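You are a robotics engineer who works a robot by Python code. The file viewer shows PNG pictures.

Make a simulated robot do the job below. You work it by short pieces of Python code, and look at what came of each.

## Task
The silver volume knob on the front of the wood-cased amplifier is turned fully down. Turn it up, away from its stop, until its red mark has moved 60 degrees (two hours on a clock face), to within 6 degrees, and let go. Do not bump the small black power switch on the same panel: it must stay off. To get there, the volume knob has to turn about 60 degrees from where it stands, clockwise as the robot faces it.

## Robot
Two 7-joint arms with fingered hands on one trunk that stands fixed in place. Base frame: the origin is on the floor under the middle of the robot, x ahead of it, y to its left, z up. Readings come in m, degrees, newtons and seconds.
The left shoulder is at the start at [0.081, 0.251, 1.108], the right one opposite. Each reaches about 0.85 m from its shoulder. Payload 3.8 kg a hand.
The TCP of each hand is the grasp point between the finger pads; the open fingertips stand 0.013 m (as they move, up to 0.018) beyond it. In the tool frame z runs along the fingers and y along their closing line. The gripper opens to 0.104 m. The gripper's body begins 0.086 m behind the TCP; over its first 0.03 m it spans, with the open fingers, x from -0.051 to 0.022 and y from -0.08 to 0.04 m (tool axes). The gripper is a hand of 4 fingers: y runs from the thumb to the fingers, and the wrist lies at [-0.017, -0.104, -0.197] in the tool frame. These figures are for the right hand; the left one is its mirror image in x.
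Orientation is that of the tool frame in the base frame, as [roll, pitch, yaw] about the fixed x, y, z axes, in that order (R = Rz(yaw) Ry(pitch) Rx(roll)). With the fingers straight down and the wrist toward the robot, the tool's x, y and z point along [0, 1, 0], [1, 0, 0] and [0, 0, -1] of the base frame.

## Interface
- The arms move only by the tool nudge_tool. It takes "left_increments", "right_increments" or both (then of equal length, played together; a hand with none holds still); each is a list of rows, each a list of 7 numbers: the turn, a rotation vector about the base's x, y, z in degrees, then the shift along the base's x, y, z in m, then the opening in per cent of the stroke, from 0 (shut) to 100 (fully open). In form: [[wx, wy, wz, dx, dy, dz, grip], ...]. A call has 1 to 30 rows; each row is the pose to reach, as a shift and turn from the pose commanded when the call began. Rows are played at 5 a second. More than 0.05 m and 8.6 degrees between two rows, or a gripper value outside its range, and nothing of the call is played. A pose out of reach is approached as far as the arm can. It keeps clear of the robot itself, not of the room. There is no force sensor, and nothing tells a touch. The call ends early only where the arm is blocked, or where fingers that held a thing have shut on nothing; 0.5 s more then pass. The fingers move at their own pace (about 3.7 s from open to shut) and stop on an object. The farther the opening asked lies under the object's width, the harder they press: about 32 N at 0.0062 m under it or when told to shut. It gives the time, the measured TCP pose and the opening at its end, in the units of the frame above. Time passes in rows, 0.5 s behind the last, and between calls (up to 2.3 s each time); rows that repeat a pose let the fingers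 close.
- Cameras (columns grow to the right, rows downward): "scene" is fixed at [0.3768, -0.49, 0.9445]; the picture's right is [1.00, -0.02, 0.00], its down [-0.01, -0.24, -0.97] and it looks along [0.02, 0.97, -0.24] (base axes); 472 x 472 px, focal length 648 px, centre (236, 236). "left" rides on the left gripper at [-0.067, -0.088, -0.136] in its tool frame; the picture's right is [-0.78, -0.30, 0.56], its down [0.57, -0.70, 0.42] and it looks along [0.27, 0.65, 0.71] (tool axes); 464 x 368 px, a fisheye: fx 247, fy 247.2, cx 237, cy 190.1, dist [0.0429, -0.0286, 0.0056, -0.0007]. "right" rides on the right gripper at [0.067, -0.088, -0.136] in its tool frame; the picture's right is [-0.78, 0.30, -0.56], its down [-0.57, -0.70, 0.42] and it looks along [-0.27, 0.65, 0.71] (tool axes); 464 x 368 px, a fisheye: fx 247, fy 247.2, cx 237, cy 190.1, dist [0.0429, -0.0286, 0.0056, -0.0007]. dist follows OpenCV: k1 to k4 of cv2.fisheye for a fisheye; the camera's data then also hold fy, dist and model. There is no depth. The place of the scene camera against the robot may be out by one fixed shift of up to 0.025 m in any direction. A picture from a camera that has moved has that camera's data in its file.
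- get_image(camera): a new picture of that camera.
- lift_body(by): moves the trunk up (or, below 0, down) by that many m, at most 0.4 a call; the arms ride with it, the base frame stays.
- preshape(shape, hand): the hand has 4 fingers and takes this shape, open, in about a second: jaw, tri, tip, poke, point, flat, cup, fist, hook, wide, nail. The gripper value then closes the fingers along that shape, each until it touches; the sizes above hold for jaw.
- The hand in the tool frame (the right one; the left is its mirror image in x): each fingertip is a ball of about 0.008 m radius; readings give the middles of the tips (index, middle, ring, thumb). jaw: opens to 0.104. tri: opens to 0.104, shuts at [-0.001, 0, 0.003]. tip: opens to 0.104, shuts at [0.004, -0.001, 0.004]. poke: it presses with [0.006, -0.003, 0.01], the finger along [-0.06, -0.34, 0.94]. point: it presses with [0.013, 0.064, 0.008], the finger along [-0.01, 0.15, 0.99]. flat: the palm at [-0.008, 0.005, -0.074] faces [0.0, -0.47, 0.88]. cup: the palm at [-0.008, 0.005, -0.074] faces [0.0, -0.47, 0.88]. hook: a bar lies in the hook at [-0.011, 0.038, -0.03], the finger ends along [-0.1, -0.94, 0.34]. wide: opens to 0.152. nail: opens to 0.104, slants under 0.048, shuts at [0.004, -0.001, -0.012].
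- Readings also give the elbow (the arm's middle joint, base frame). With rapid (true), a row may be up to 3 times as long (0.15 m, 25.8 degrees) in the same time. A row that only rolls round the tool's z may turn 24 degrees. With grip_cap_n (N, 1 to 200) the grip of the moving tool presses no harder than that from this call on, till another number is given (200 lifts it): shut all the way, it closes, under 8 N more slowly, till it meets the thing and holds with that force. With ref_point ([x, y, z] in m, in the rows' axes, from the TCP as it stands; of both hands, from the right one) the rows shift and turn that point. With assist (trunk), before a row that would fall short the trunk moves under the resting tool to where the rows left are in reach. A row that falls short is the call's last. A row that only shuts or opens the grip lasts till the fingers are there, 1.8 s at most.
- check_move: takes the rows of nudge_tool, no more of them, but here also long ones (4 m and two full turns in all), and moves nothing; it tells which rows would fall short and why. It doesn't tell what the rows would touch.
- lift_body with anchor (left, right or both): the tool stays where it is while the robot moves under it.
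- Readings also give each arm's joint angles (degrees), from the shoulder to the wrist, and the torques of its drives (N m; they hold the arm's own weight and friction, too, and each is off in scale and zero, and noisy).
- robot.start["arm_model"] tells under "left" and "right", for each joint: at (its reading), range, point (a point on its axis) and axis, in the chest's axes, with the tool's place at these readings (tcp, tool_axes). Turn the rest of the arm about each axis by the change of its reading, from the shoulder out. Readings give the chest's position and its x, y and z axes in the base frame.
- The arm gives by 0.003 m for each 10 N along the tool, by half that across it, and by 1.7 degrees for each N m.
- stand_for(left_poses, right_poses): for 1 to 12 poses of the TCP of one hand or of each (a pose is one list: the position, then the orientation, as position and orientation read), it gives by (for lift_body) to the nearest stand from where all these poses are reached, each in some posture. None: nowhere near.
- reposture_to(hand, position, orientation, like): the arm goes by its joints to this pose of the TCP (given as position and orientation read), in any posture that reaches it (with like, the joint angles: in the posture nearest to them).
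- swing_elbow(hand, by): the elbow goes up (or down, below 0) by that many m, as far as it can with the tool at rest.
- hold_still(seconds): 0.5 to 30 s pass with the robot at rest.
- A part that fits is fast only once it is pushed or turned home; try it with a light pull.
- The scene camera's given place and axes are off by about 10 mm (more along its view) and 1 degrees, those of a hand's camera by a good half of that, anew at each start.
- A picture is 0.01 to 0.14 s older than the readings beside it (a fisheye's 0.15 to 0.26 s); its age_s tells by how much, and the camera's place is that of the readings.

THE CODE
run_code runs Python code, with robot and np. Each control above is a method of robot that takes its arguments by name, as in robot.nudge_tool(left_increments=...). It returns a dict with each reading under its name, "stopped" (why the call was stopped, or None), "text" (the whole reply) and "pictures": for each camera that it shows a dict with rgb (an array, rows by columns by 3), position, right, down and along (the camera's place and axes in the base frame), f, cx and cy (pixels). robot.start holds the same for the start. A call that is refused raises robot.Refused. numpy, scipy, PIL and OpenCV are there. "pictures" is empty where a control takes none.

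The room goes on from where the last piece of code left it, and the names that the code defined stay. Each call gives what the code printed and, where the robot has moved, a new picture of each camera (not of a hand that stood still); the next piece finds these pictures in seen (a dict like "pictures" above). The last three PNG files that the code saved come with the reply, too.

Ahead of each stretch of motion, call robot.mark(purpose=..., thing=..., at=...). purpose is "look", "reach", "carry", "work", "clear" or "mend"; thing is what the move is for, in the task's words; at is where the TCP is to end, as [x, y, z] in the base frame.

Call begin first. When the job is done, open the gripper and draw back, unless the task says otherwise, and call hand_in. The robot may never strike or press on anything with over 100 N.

Request:
begin()

```text
The code runs in /workdir/runs/start0.
clock: 0.0
left_position: [0.4414, 0.4378, 0.7257]
left_orientation: [-180.0, 0.0, 90.1]
left_grip_width: 0.1039
left_shape: jaw
left_fingertips: [[-0.0115, 0.0587, 0.0031], [0.0113, 0.0608, 0.0041], [0.0346, 0.0606, 0.0004], [0.0008, -0.0599, 0.0005]]
left_joint angles: [-9.0, 43.6, 15.4, 119.6, 40.0, -66.2, 10.9]
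left_joint torques: [4.34, 10.93, 3.48, 4.66, -0.09, 0.97, 0.12]
left_elbow: [0.0385, 0.4812, 0.8831]
right_position: [0.5401, 0.035, 0.8475]
right_orientation: [180.0, 0.0, 89.9]
right_grip_width: 0.1037
right_shape: jaw
right_fingertips: [[0.0119, 0.0587, 0.0031], [-0.0109, 0.0599, 0.0034], [-0.0349, 0.0594, -0.0004], [0.0005, -0.0594, 0.0011]]
right_joint angles: [104.4, 9.5, -106.0, 101.8, -126.6, 78.0, -79.0]
right_joint torques: [15.26, -1.48, 8.24, -0.92, -0.6, 0.27, 0.3]
right_elbow: [0.4036, -0.2755, 1.128]
trunk travel left (down, up): [-0.261, 0.495]
chest position: [0.0716, 0.0081, 1.1113]
chest axes: [[0.9851, -0.0011, -0.172], [-0.0002, 1.0, -0.0075], [0.172, 0.0074, 0.9851]]
at 0 s; pictures: scene, right, left
```

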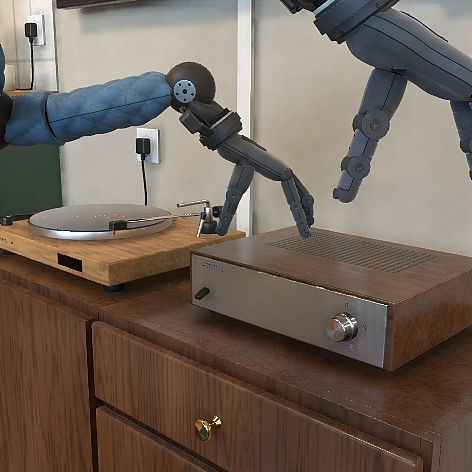

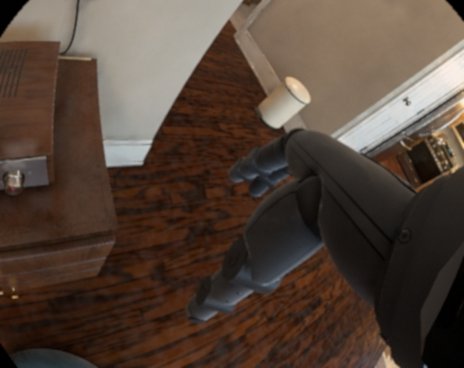

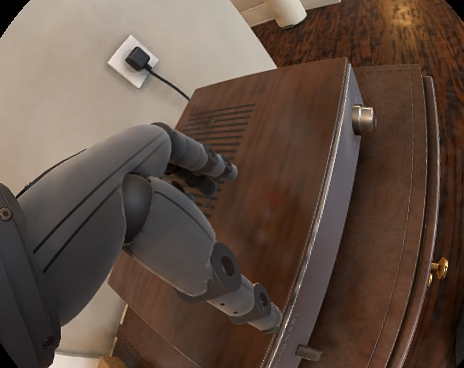

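```python
from PIL import Image
import cv2, json
S=robot.start
print(S.keys())
P=S['pictures']
for c in P:
    print(c,{k:v for k,v in P[c].items() if k!='rgb'})
print(S['arm_model'])
def up(im,box,s,name):
    Image.fromarray(im).crop(box).resize(((box[2]-box[0])*s,(box[3]-box[1])*s),Image.BICUBIC).save(name)
up(P['scene']['rgb'],(0,0,472,472),2,'s.png')
up(P['scene']['rgb'],(300,285,400,385),9,'s2.png')
up(P['left']['rgb'],(232,30,464,368),4,'l.png')
```

```text
dict_keys(['stopped', 'text', 'clock', 'left_position', 'left_orientation', 'left_grip_width', 'left_shape', 'left_fingertips', 'left_joint angles', 'left_joint torques', 'left_elbow', 'right_position', 'right_orientation', 'right_grip_width', 'right_shape', 'right_fingertips', 'right_joint angles', 'right_joint torques', 'right_elbow', 'trunk travel left (down, up)', 'chest position', 'chest axes', 'pictures', 'arm_model'])
scene {'position': array([ 0.3768, -0.49  ,  0.9445]), 'right': array([ 0.9997, -0.0226,  0.    ]), 'down': array([-0.0055, -0.2426, -0.9701]), 'along': array([ 0.0219,  0.9699, -0.2427]), 'f': 648.4, 'cx': 236.0, 'cy': 236.0, 'age_s': 0.107}
right {'position': array([0.4512, 0.1031, 0.9837]), 'right': array([ 0.2955, -0.7751,  0.5584]), 'down': array([-0.7012, -0.5729, -0.4243]), 'along': array([ 0.6488, -0.2662, -0.7129]), 'f': 247.0, 'cx': 237.0, 'cy': 190.1, 'fy': 247.2, 'dist': array([ 0.0429, -0.0286,  0.0056, -0.0007]), 'model': 'fisheye', 'age_s': 0.19}
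left {'position': array([0.3538, 0.3719, 0.8623]), 'right': array([-0.2967, -0.7772, -0.5548]), 'down': array([-0.7026,  0.5712, -0.4243]), 'along': array([ 0.6468,  0.2639, -0.7155]), 'f': 247.0, 'cx': 237.0, 'cy': 190.1, 'fy': 247.2, 'dist': array([ 0.0429, -0.0286,  0.0056, -0.0007]), 'model': 'fisheye', 'age_s': 0.198}
{'left': {'at': [-9.04, 43.64, 15.36, 119.59, 40.02, -66.17, 10.91], 'range': [[-66.0, 170.0], [-23.0, 147.0], [-147.0, 147.0], [2.0, 144.0], [-164.0, 164.0], [-115.0, 115.0], [-172.0, 172.0]], 'point': [[0.0092, 0.1733, 0.0001], [0.0091, 0.2423, 0.0006], [-0.0013, 0.3096, -0.0681], [0.0034, 0.4722, -0.2273], [0.1012, 0.4762, -0.2083], [0.2845, 0.4406, -0.1303], [0.325, 0.4412, -0.1675]], 'axis': [[0.0013, -1.0, -0.0074], [0.989, 0.0024, -0.1477], [0.1078, -0.6953, 0.7106], [0.1645, -0.6924, -0.7025], [-0.9058, 0.1758, -0.3854], [-0.125, -0.9802, -0.1533], [-0.7363, -0.0119, 0.6766]], 'slides': [False, False, False, False, False, False, False], 'tcp': [0.4228, 0.4267, -0.305], 'tool_axes': [[-0.0032, 0.9999, 0.0142], [0.9835, 0.0006, 0.1808], [0.1808, 0.0145, -0.9834]]}, 'right': {'at': [104.4, 9.51, -105.95, 101.78, -126.59, 78.0, -78.97], 'range': [[-66.0, 170.0], [-23.0, 147.0], [-147.0, 147.0], [2.0, 144.0], [-164.0, 164.0], [-115.0, 115.0], [-172.0, 172.0]], 'point': [[0.0097, -0.1899, -0.0026], [0.0098, -0.2589, -0.0031], [0.1019, -0.275, 0.0214], [0.3236, -0.2843, 0.0721], [0.3549, -0.1916, 0.0529], [0.3597, 0.0035, -0.0007], [0.4002, 0.0041, -0.0379]], 'axis': [[0.0013, -1.0, -0.0074], [0.2579, 0.0075, -0.9661], [0.9531, -0.1659, 0.2531], [-0.2044, 0.2639, 0.9427], [0.0239, 0.964, -0.2647], [-0.6638, -0.1826, -0.7253], [0.7361, 0.0116, -0.6767]], 'slides': [False, False, False, False, False, False, False], 'tcp': [0.4979, 0.0232, -0.1749], 'tool_axes':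 [[-0.0026, 0.9999, 0.0144], [0.9836, -0.0001, 0.1806], [0.1806, 0.0146, -0.9834]]}}
at 0 s; pictures: s.png, s2.png, l.png
```

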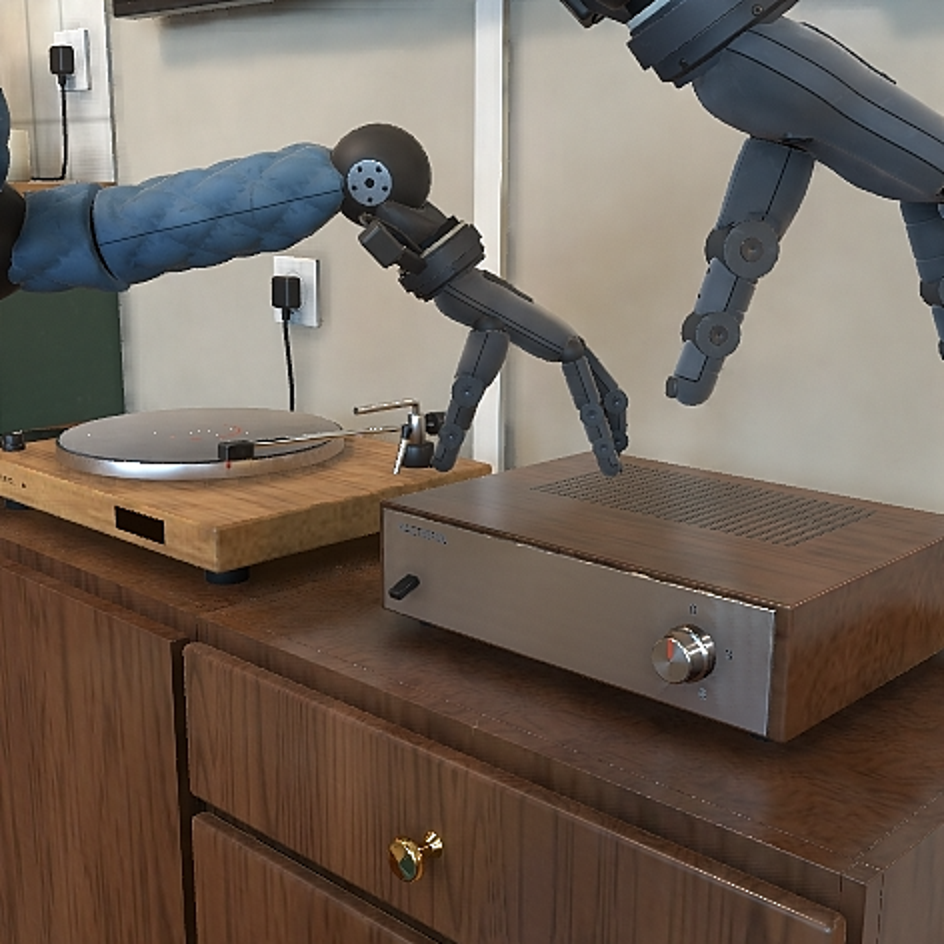

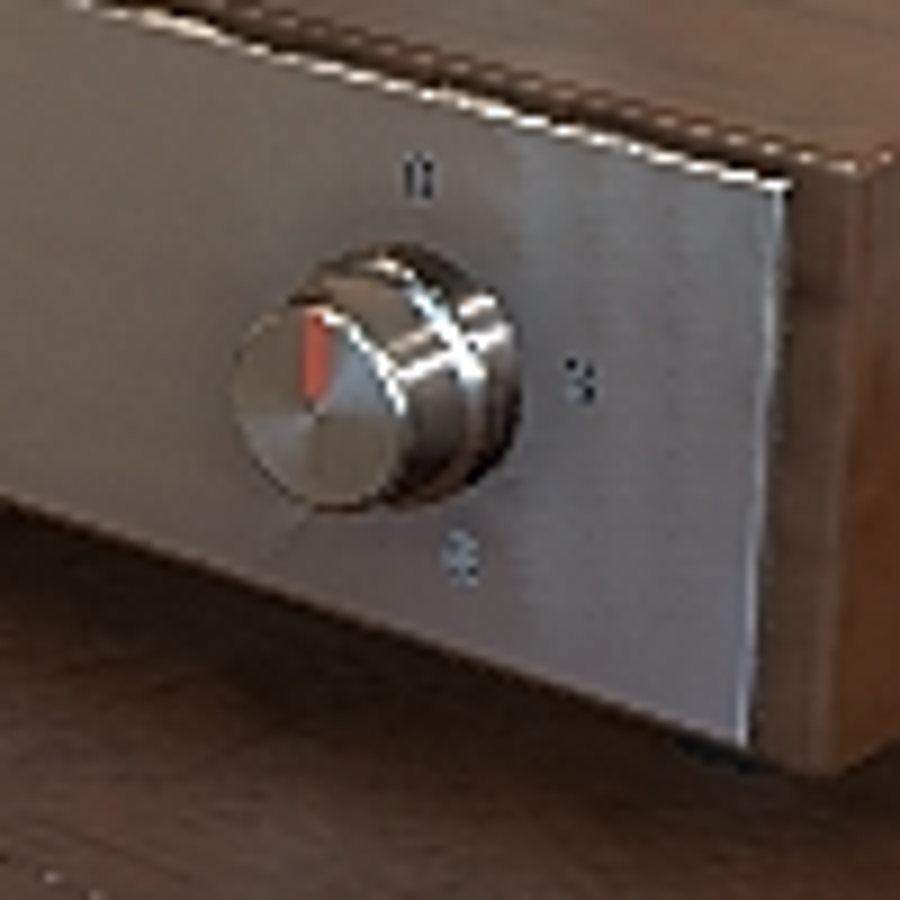

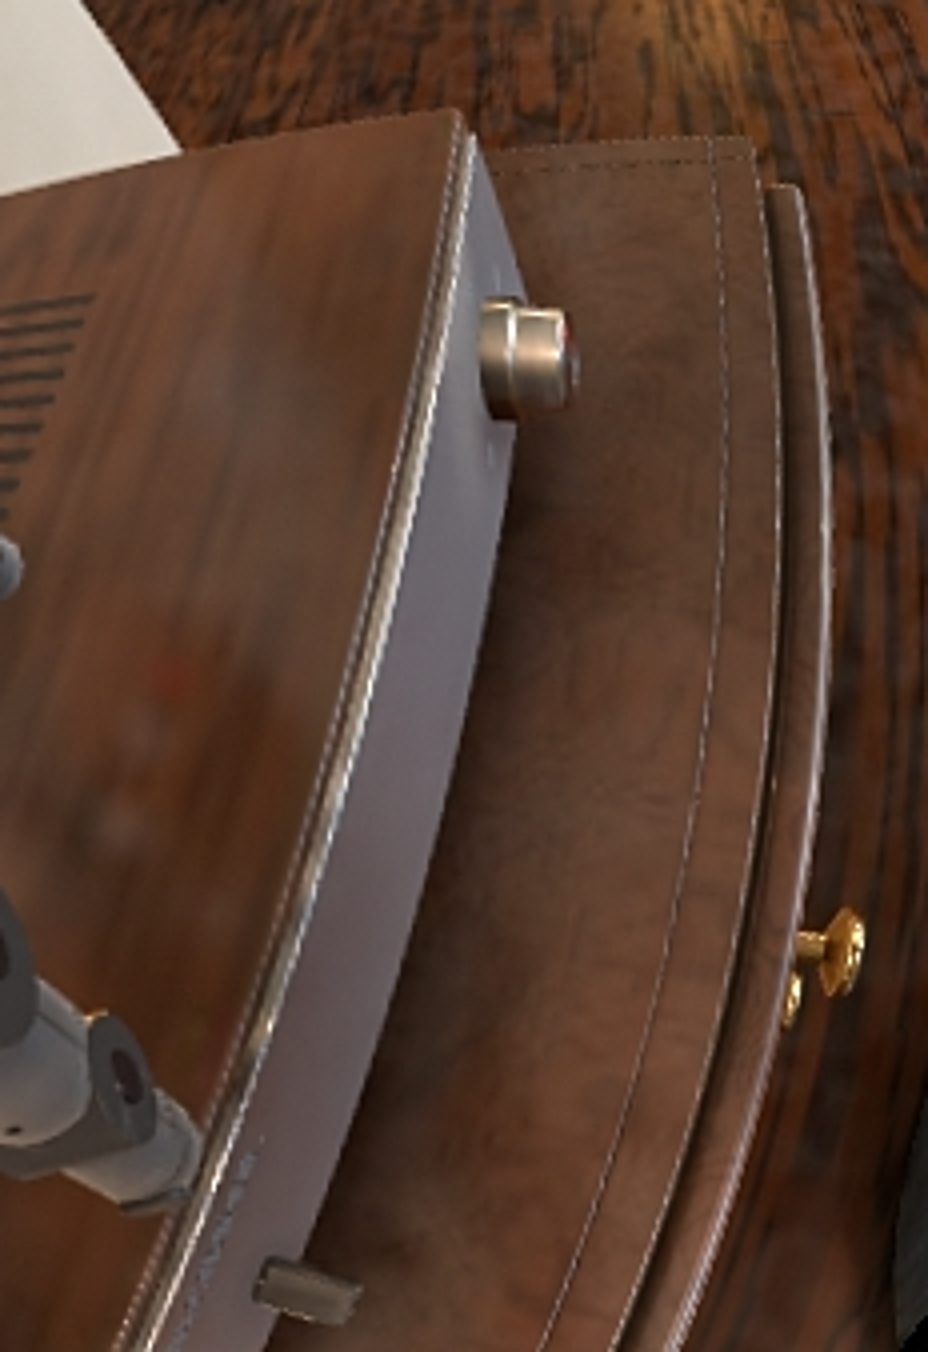

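```python
def avg(cam,n=6):
    ims=[robot.get_image(camera=cam) for _ in range(n)]
    ps=[i['pictures'][cam] for i in ims]
    p=dict(ps[-1]); p['rgb']=np.clip(np.mean([q['rgb'].astype(float) for q in ps],0),0,255).astype(np.uint8)
    return p
P0={c:avg(c) for c in ['scene','left','right']}
print(robot.get_image(camera='scene')['text'])
up(P0['right']['rgb'],(0,20,160,320),4,'r.png')
up(P0['right']['rgb'],(0,140,80,220),11,'r2.png')
up(P0['left']['rgb'],(320,50,420,150),9,'l2.png')
```

```text
taken
at 0 s; pictures: r.png, r2.png, l2.png
```

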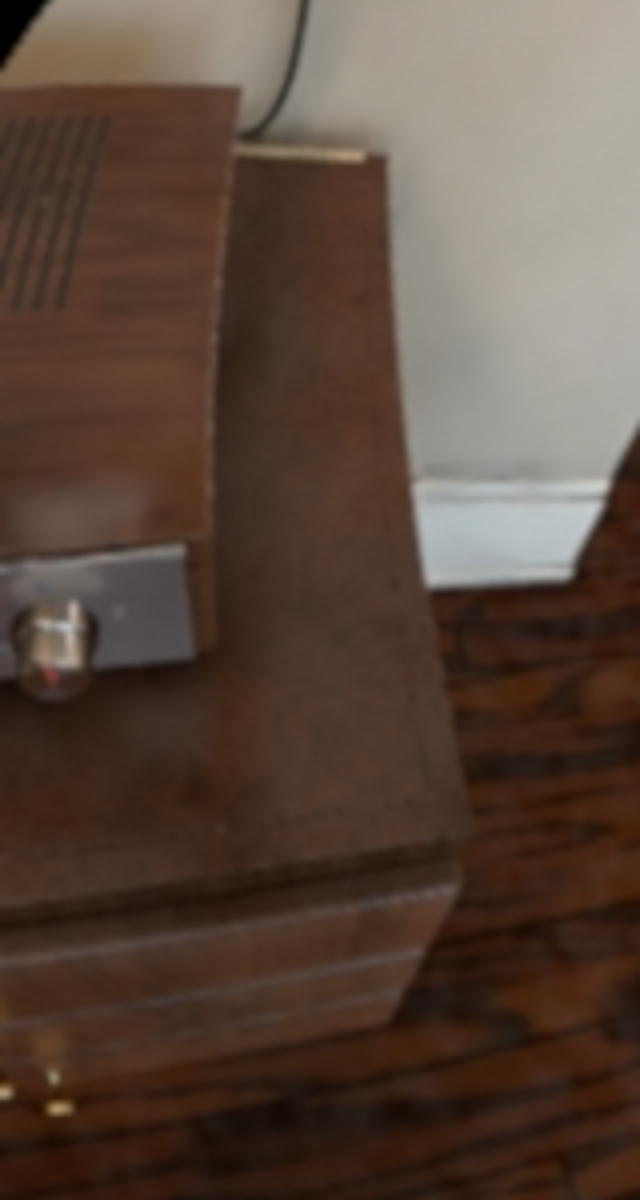

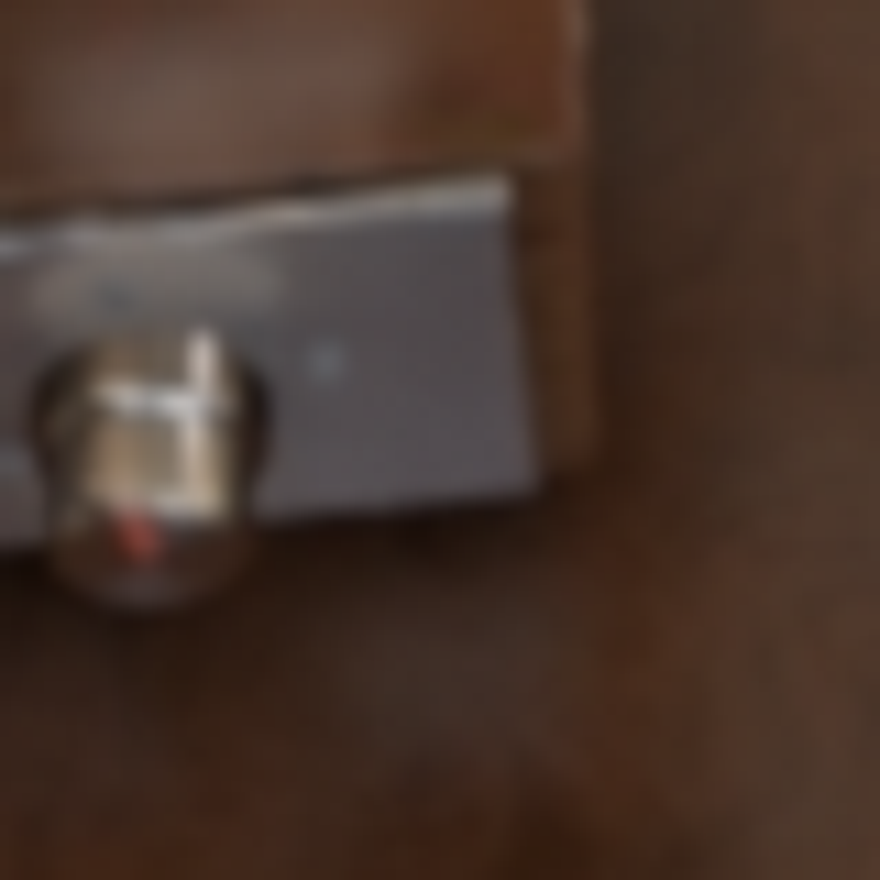

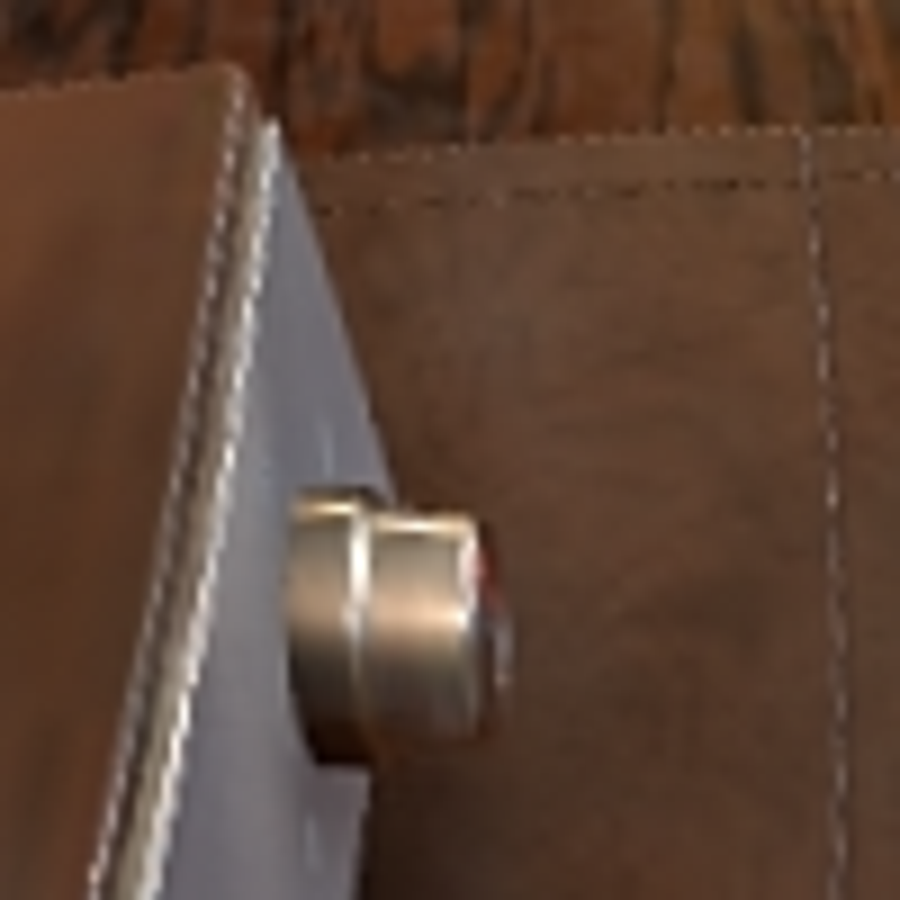

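```python
from scipy.spatial.transform import Rotation as Rot
from scipy.optimize import least_squares
np.set_printoptions(precision=4,suppress=True,linewidth=150)
def camR(p): return np.array([p['right'],p['down'],p['along']]).T
def proj(p,X):
    X=np.atleast_2d(X); c=(X-p['position'])@camR(p)
    if p.get('model')=='fisheye':
        r=np.hypot(c[:,0],c[:,1]); th=np.arctan2(r,c[:,2]); k=p['dist']
        td=th*(1+k[0]*th**2+k[1]*th**4+k[2]*th**6+k[3]*th**8)
        return np.c_[p['f']*td*c[:,0]/r+p['cx'],p['fy']*td*c[:,1]/r+p['cy']]
    return np.c_[p['f']*c[:,0]/c[:,2]+p['cx'],p['f']*c[:,1]/c[:,2]+p['cy']]
def ray(p,uv):
    if p.get('model')=='fisheye':
        x=(uv[0]-p['cx'])/p['f'];y=(uv[1]-p['cy'])/p['fy'];td=np.hypot(x,y);th=td;k=p['dist']
        for _ in range(30): th=td/(1+k[0]*th**2+k[1]*th**4+k[2]*th**6+k[3]*th**8)
        d=np.array([np.sin(th)*x/td,np.sin(th)*y/td,np.cos(th)])
    else:
        d=np.array([(uv[0]-p['cx'])/p['f'],(uv[1]-p['cy'])/p['f'],1])
    d=camR(p)@d; return d/np.linalg.norm(d)
def tri(obs):
    A=np.zeros((3,3));b=np.zeros(3)
    for p,uv in obs:
        d=ray(p,uv);M=np.eye(3)-np.outer(d,d);A+=M;b+=M@p['position']
    X=np.linalg.solve(A,b)
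    return X,[ (proj(p,X)[0]-uv).round(1).tolist() for p,uv in obs]
F={'A':{'scene':(387.4,305.6),'left':(350.2,63.6),'right':(46.4,157.3)},
'knob':{'scene':(335.2,330.6),'left':(375,120),'right':(13.6,190.7)},
'C':{'scene':(382.8,367.8),'right':(49.2,184.7)},
'D':{'scene':(433,441),'left':(420.2,64.5),'right':(117.5,228.7)},
'brass':{'scene':(202,429),'left':(444,267.5)},
'sw':{'scene':(197,297),'left':(320.7,355.7)},
'G':{'left':(195,89),'right':(60,42)}}
for k,v in F.items():
    print(k,*tri([(P0[c],uv) for c,uv in v.items()]))
    if len(v)==3: print('   LR',*tri([(P0[c],uv) for c,uv in v.items() if c!='scene']))
def Rof(o): return Rot.from_euler('xyz',o,degrees=True).as_matrix()
for h in ['left','right']:
    T=np.array(S[h+'_position'])+np.array(S[h+'_fingertips'])@Rof(S[h+'_orientation']).T
    print(h,proj(P0['scene'],T),proj(P0[h],T))
up(P0['scene']['rgb'],(170,150,400,330),5,'s.png')
up(P0['scene']['rgb'],(292,292,472,472),5,'s2.png')
up(P0['left']['rgb'],(100,50,340,368),4,'l.png')
```

```text
A [0.5779 0.2507 0.6733] [[0.2, -2.0], [-0.2, 1.5], [1.1, 1.2]]
   LR [0.5762 0.251  0.677 ] [[-0.4, -0.2], [-0.0, 0.4]]
knob [0.5209 0.2719 0.6328] [[1.4, -2.1], [-0.3, 1.7], [0.7, 1.8]]
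   LR [0.5205 0.272  0.637 ] [[-0.7, -0.4], [-0.1, 0.7]]
C [0.5787 0.2559 0.5862] [[0.4, -0.1], [-0.2, 0.3]]
D [0.5947 0.1131 0.5754] [[-2.1, -4.0], [-1.4, 2.6], [3.6, 1.6]]
   LR [0.5875 0.1184 0.5886] [[-0.8, -0.4], [-0.1, 0.8]]
brass [0.3534 0.2803 0.4892] [[3.1, -0.1], [1.6, 2.3]]
sw [0.3416 0.4508 0.6132] [[2.1, 0.0], [1.3, 2.8]]
G [0.7647 0.4338 0.6824] [[2.2, 0.7], [0.0, -2.0]]
left [[306.3508 230.6967]
 [305.7567 227.7553]
 [303.7245 221.8808]
 [224.929  227.4787]] [[227.2434 175.4562]
 [207.482  189.6512]
 [185.9783 202.8417]
 [264.1644 319.805 ]]
right [[483.4532 195.4999]
 [495.8343 200.9561]
 [508.3276 202.0251]
 [347.3094 196.1715]] [[248.1254 175.8237]
 [267.9464 190.3563]
 [289.8903 204.1849]
 [210.7977 317.9755]]
at 0 s; pictures: s.png, s2.png, l.png
```

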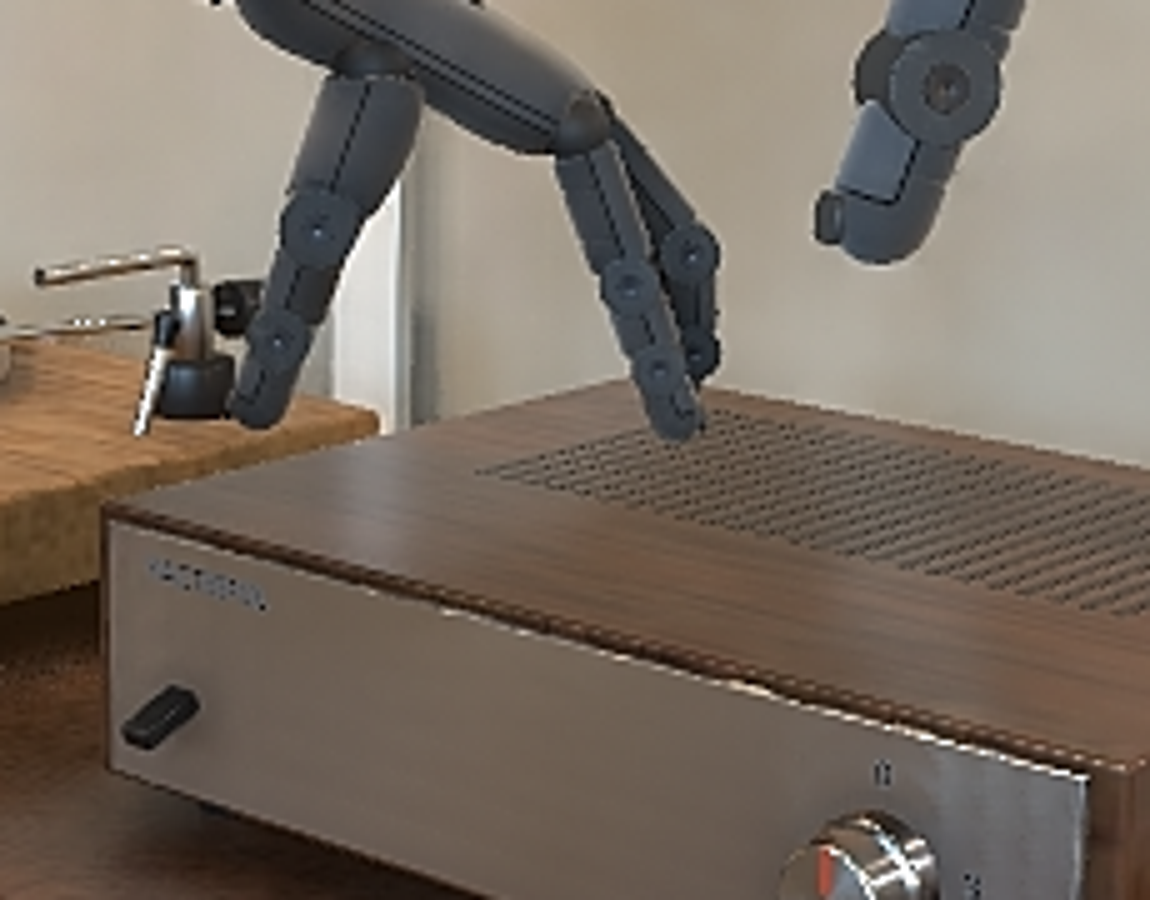

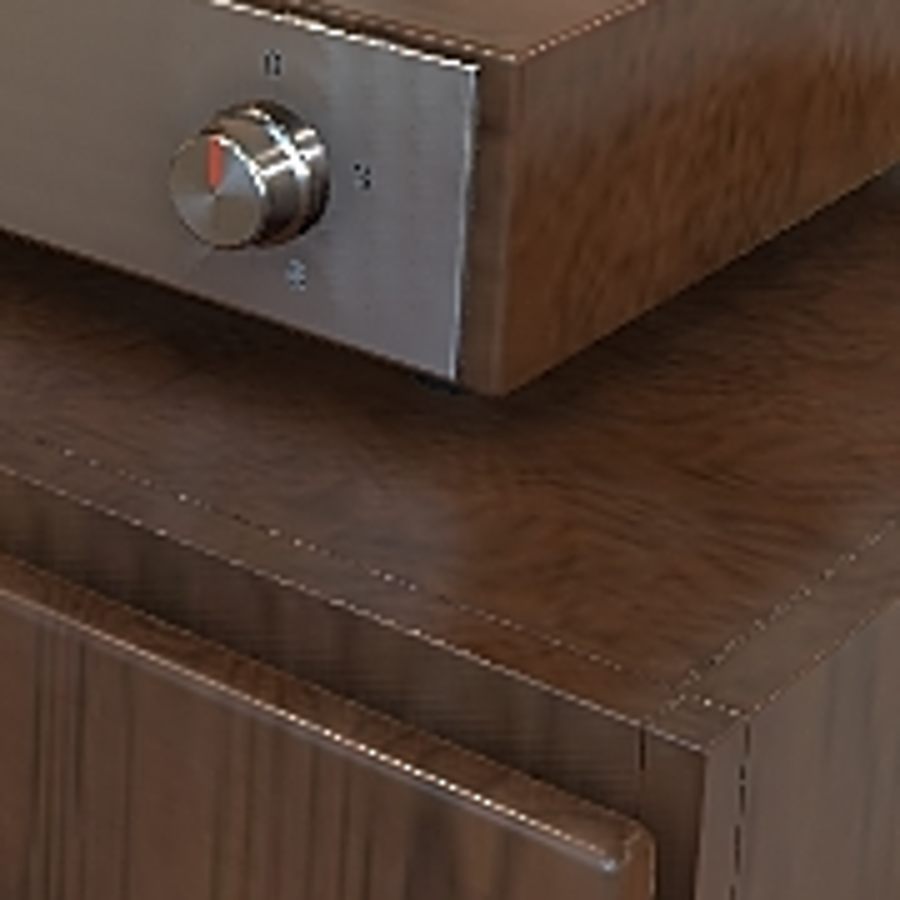

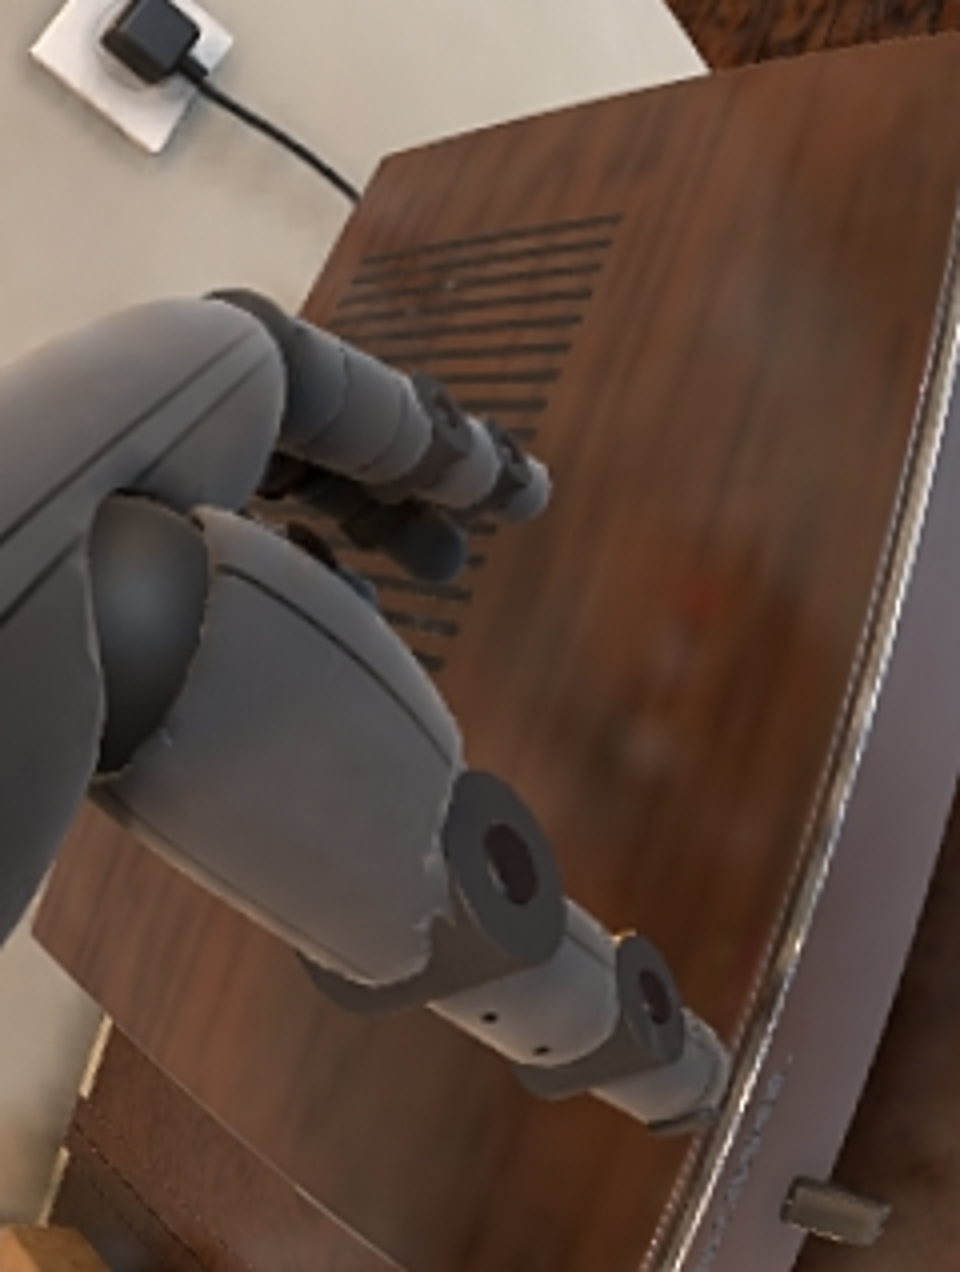

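```python
def adj(p,d):
    q=dict(p); R=camR(p); q['position']=p['position']+R@d[:3]
    R2=R@Rot.from_rotvec(d[3:]).as_matrix(); q['right'],q['down'],q['along']=R2.T; return q
def frame(psi):
    n=np.array([np.cos(psi),np.sin(psi),0]); r=np.array([np.sin(psi),-np.cos(psi),0]); return r,n,np.array([0,0,1.])
# model coords: (right, into panel, up) from the knob face centre
init=dict(x=.52,y=.272,z=.635,psi=.78,L=.023,uR=.056,uL=-.28,zT=.04,zB=-.045,Du=.16,Dn=-.06,Dz=-.055,Gu=.06,Gn=.28,Gz=.045,su=-.25,sn=0,sz=-.02,bu=-.12,bn=-.11,bz=-.14,vu=0.02,vn=.14,vn2=.26)
names=list(init)
def pts(m):
    return dict(A=(m['uR'],m['L'],m['zT']),C=(m['uR'],m['L'],m['zB']),AL=(m['uL'],m['L'],m['zT']),CL=(m['uL'],m['L'],m['zB']),knob=(0,0,0),D=(m['Du'],m['Dn'],m['Dz']),G=(m['Gu'],m['Gn'],m['Gz']),sw=(m['su'],m['sn'],m['sz']),brass=(m['bu'],m['bn'],m['bz']),V=(m['vu'],m['vn'],m['Gz']),V2=(m['vu'],m['vn2'],m['Gz']),W=(m['Gu'],m['L']+.003,m['Gz']))
F['AL']={'scene':(192,253.8)};F['CL']={'scene':(192.4,303.2)}
F['V']={'left':(255.7,104.2),'right':(15.5,97),'scene':(394,273.5)}
F['V2']={'left':(190.7,115.3),'right':(26.7,49),'scene':(436,256.5)}
F['W']={'left':(346.3,57.3),'right':(53.2,154),'scene':(395.2,303.6)}
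F['D']['scene']=(433.6,442)
OBS=[(c,P0[c],k,uv,(2.5 if k in('brass','sw') else 1)) for k,v in F.items() for c,uv in v.items()]
# points on lines parallel to the panel: (cam, pic, through point, uv)
LIN=[('left',P0['left'],'A',(232+x/4,30+y/4)) for x,y in [(440,350),(398,565),(335,812),(262,1050),(150,1340)]]
LIN+=[('left',P0['left'],'C',(232+x/4,30+y/4)) for x,y in [(510,490),(470,700),(405,960),(335,1170)]]
LIN+=[('left',P0['left'],'D',(232+x/4,30+y/4)) for x,y in [(773,300),(779,500),(762,750),(716,1030),(620,1330)]]
LIN+=[('scene',P0['scene'],'D',uv) for uv in [(292,385),(292+420/5,292+634/5),(92,316)]]
def tipsW(r,h): return np.array(r[h+'_position'])+np.array(r[h+'_fingertips'])@Rof(r[h+'_orientation']).T
TL,TR=tipsW(S,'left'),tipsW(S,'right')
FIX=[('scene',P0['scene'],TL[0],(305.2,233.2),2),('scene',P0['scene'],TL[3],(221.6,231),2),('scene',P0['scene'],TR[3],(346,195),3),
('left',P0['left'],TL[0],(230,172),3),('left',P0['left'],TL[1],(208.7,187.5),3),('left',P0['left'],TL[3],(270,318.7),4)]
cams=['scene','left','right']
def unpack(v):
    m=dict(zip(names,v)); d={c:v[len(names)+6*i:len(names)+6*i+6] for i,c in enumerate(cams)}; return m,d
def res(v):
    m,d=unpack(v); B=np.array(frame(m['psi'])); K=np.array([m['x'],m['y'],m['z']]); Q={k:K+np.array(q)@B for k,q in pts(m).items()}
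    o=[]
    for c,p,k,uv,s in OBS: o+=list((proj(adj(p,d[c]),Q[k])[0]-uv)/s)
    for c,p,k,uv in LIN:
        q=adj(p,d[c]); nn=np.cross(B[0],Q[k]-q['position']); nn/=np.linalg.norm(nn); o.append(nn@ray(q,uv)*q['f'])
    for c,p,X,uv,s in FIX: o+=list((proj(adj(p,d[c]),X)[0]-uv)/s)
    for c in cams: o+=list(d[c][:3]/(.012 if c=='scene' else .004))+list(d[c][3:]/np.radians(.8 if c=='scene' else .45))
    return np.array(o)
def solve():
    s=least_squares(res,np.r_[[init[k] for k in names],np.zeros(18)],x_scale=.01); m,d=unpack(s.x)
    sd=np.sqrt(np.diag(np.linalg.inv(s.jac.T@s.jac)))
    print({k:(round(m[k],4),round(sd[i],4)) for i,k in enumerate(names)}); print(np.degrees(m['psi']),d); print(s.fun.round(1)); return m,d
m,dc=solve()
```

```text
{'x': (np.float64(0.5221), np.float64(0.0018)), 'y': (np.float64(0.2768), np.float64(0.002)), 'z': (np.float64(0.633), np.float64(0.0024)), 'psi': (np.float64(0.7995), np.float64(0.0052)), 'L': (np.float64(0.0251), np.float64(0.0011)), 'uR': (np.float64(0.0556), np.float64(0.0012)), 'uL': (np.float64(-0.2853), np.float64(0.0039)), 'zT': (np.float64(0.0406), np.float64(0.0014)), 'zB': (np.float64(-0.0405), np.float64(0.0017)), 'Du': (np.float64(0.1649), np.float64(0.0019)), 'Dn': (np.float64(-0.0619), np.float64(0.0012)), 'Dz': (np.float64(-0.061), np.float64(0.0017)), 'Gu': (np.float64(0.0652), np.float64(0.0013)), 'Gn': (np.float64(0.2982), np.float64(0.0036)), 'Gz': (np.float64(0.0428), np.float64(0.0014)), 'su': (np.float64(-0.2489), np.float64(0.0036)), 'sn': (np.float64(0.0014), np.float64(0.0028)), 'sz': (np.float64(-0.0123), np.float64(0.0048)), 'bu': (np.float64(-0.126), np.float64(0.0031)), 'bn': (np.float64(-0.1094), np.float64(0.0033)), 'bz': (np.float64(-0.1378), np.float64(0.0041)), 'vu': (np.float64(0.0004), np.float64(0.0013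)), 'vn': (np.float64(0.1403), np.float64(0.002)), 'vn2': (np.float64(0.2698), np.float64(0.0032))}
45.80514810220654 {'scene': array([-0.0028,  0.008 ,  0.0116,  0.014 ,  0.0086,  0.0053]), 'left': array([-0.0008, -0.0001,  0.0028, -0.0138, -0.0069, -0.0024]), 'right': array([ 0.0032,  0.0002, -0.0055,  0.0034,  0.0028,  0.0045])}
[-0.4 -1.1 -0.6 -0.9 -0.5  0.1  0.3 -0.1 -0.2 -0.  -0.2  0.6  0.9 -1.  -0.1 -0.4  0.1 -0.2 -0.3  1.6  1.2  0.2  0.7 -0.   0.5  0.6  0.1  0.   0.
  0.   0.7  0.4 -0.  -0.8 -0.9  2.1 -0.3  2.2 -0.2  0.   0.4 -0.  -0.4  0.2  0.3  0.2  0.7 -0.  -0.2 -0.8  1.  -0.6 -0.9  0.1  0.3  0.3 -0.2 -0.3
  0.1  0.2  0.9 -1.  -0.6 -0.5  0.1 -0.5 -0.   0.6 -0.   0.2  2.1  0.7 -4.7 -0.9  0.3 -0.3  0.   0.4 -0.3 -0.1 -0.   0.3 -0.4 -0.7  0.  -0.2  0.7
  1.   1.   0.6  0.4 -0.2 -0.   0.7 -1.8 -0.9 -0.3  0.8  0.1 -1.4  0.4  0.4  0.6]
at 0 s; pictures: none, as the robot has not moved
```

```python
LIN=LIN[:-1]
m,dc=solve()
rr,nn,uu=frame(m['psi']);K=np.array([m['x'],m['y'],m['z']])
from PIL import ImageDraw
def circ(rad,dep,K_=None):
    a=np.linspace(0,2*np.pi,61)[:,None]; return (K if K_ is None else K_)+dep*nn+rad*(np.sin(a)*rr+np.cos(a)*uu)
def over(p,box,s,curves,name):
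    im=Image.fromarray(p['rgb']).crop(box).resize(((box[2]-box[0])*s,(box[3]-box[1])*s),Image.BICUBIC); d=ImageDraw.Draw(im)
    for C in curves:
        for u,v in (proj(p,C)-box[:2])*s: d.ellipse([u-1.3,v-1.3,u+1.3,v+1.3],fill=(0,255,0))
    im.save(name)
cv=[circ(.0153,0),circ(.0175,.016),circ(.0175,m['L'])]
over(adj(P0['scene'],dc['scene']),(315,300,375,360),12,cv,'s.png')
over(adj(P0['left'],dc['left']),(335,90,395,150),12,cv,'l.png')
def Rtool(a,tilt):
    # a: elevation of tool y above the panel's right; tilt about tool y (fingers dip)
    a=np.radians(a); y=np.cos(a)*rr+np.sin(a)*uu; z=nn; x=np.cross(y,z)
    return np.c_[x,y,z]@Rot.from_euler('y',-tilt,degrees=True).as_matrix()
def eul(R): return Rot.from_matrix(R).as_euler('xyz',degrees=True)
p0=np.array(S['left_position']);R0=Rof(S['left_orientation'])
def row(p,R,g,pb,Rb): return list(np.degrees(Rot.from_matrix(R@Rb.T).as_rotvec()))+list(p-pb)+[g]
G=K+.005*nn
for a0,t in [(40,10),(30,10),(30,0),(45,0)]:
    print(a0,t,Rtool(a0,t)[:,2],np.degrees(Rot.from_matrix(Rtool(a0,t)@R0.T).magnitude()))
    print(robot.stand_for(left_poses=[list(G-.05*nn)+list(eul(Rtool(a0,t)))]+[list(G)+list(eul(Rtool(a0-k,t))) for k in (0,30,60)])['text'])
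    rows=[row(G-.07*nn+.09*uu,Rtool(a0,t),60,p0,R0),row(G-.05*nn,Rtool(a0,t),60,p0,R0)]+[row(G,Rtool(a0-k,t),60,p0,R0) for k in (0,30,65)]+[row(G-.08*nn,Rtool(a0-60,t),60,p0,R0)]
    print(robot.check_move(left_increments=rows)['text'])
```

```text
{'x': (np.float64(0.5226), np.float64(0.0018)), 'y': (np.float64(0.2764), np.float64(0.002)), 'z': (np.float64(0.6334), np.float64(0.0024)), 'psi': (np.float64(0.7954), np.float64(0.0053)), 'L': (np.float64(0.0252), np.float64(0.0011)), 'uR': (np.float64(0.0554), np.float64(0.0012)), 'uL': (np.float64(-0.2869), np.float64(0.004)), 'zT': (np.float64(0.0401), np.float64(0.0014)), 'zB': (np.float64(-0.0414), np.float64(0.0017)), 'Du': (np.float64(0.1658), np.float64(0.0019)), 'Dn': (np.float64(-0.0615), np.float64(0.0012)), 'Dz': (np.float64(-0.0586), np.float64(0.0017)), 'Gu': (np.float64(0.0645), np.float64(0.0013)), 'Gn': (np.float64(0.2972), np.float64(0.0036)), 'Gz': (np.float64(0.0436), np.float64(0.0014)), 'su': (np.float64(-0.2495), np.float64(0.0036)), 'sn': (np.float64(0.0015), np.float64(0.0028)), 'sz': (np.float64(-0.0158), np.float64(0.0048)), 'bu': (np.float64(-0.1246), np.float64(0.0031)), 'bn': (np.float64(-0.1093), np.float64(0.0033)), 'bz': (np.float64(-0.1401), np.float64(0.0041)), 'vu': (np.float64(-0.001), np.float64(0.0013)), 'vn': (np.float64(0.1393), np.float64(0.0019)), 'vn2': (np.float64(0.2676), np.float64(0.0032))}
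45.57282647359414 {'scene': array([-0.0002,  0.0048,  0.0125,  0.0086,  0.0048, -0.0052]), 'left': array([-0.0015,  0.0006,  0.0038, -0.0081, -0.0044, -0.0031]), 'right': array([ 0.0036, -0.0001, -0.006 ,  0.0046,  0.0044,  0.0027])}
[-0.2 -0.  -0.3 -0.5 -0.5  0.3  0.3 -0.1 -0.1  0.  -0.2  0.4  0.4  0.3 -0.2 -0.1 -0.7 -0.3 -0.5  0.6  1.6 -0.1  0.6 -0.   0.4  0.5  0.4  0.   0.1
  0.2  0.8  0.3  0.4 -0.8 -0.1  0.  -0.   0.3 -0.1  0.2 -0.  -0.1 -0.3  0.   0.4  0.3  0.6  0.2  0.3 -0.5  0.9 -0.7 -1.3 -0.1  0.1  0.3 -0.  -0.2
  0.1  0.1  0.6 -0.8 -0.5 -0.5  0.  -0.6 -0.1  0.5 -0.1  0.1  0.2  0.  -0.5  0.   0.1 -0.7  0.4  0.2 -0.   0.1  0.3 -0.2 -0.5  0.3 -0.   0.4  1.
  0.6  0.3 -0.4 -0.4  0.2  1.  -1.  -0.6 -0.4  0.9 -0.  -1.5  0.6  0.6  0.3]
40 10 [ 0.7691  0.6252 -0.133 ] 82.91015527327183
by: -0.1
every row is in reach
left fingertips at the last pose, as now bent (base frame): [[0.507, 0.187, 0.604], [0.517, 0.184, 0.625], [0.523, 0.178, 0.648], [0.431, 0.262, 0.656]]
30 10 [ 0.7514  0.6425 -0.1504] 83.19784421393317
by: -0.1
every row is in reach
left fingertips at the last pose, as now bent (base frame): [[0.503, 0.191, 0.596], [0.515, 0.186, 0.615], [0.524, 0.178, 0.636], [0.434, 0.259, 0.666]]
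30 0 [0.7    0.7141 0.    ] 90.91594687283732
solution.py:74: UserWarning: Gimbal lock detected. Setting third angle to zero since it is not possible to uniquely determine all angles.
by: -0.1
every row is in reach
left fingertips at the last pose, as now bent (base frame): [[0.505, 0.192, 0.596], [0.514, 0.184, 0.615], [0.52, 0.173, 0.636], [0.434, 0.259, 0.666]]
45 0 [0.7    0.7141 0.    ] 90.0009754802504
by: -0.1
every row is in reach
left fingertips at the last pose, as now bent (base frame): [[0.511, 0.186, 0.609], [0.516, 0.182, 0.631], [0.518, 0.175, 0.654], [0.43, 0.263, 0.651]]
at 0 s; pictures: scene, s.png, l.png
```

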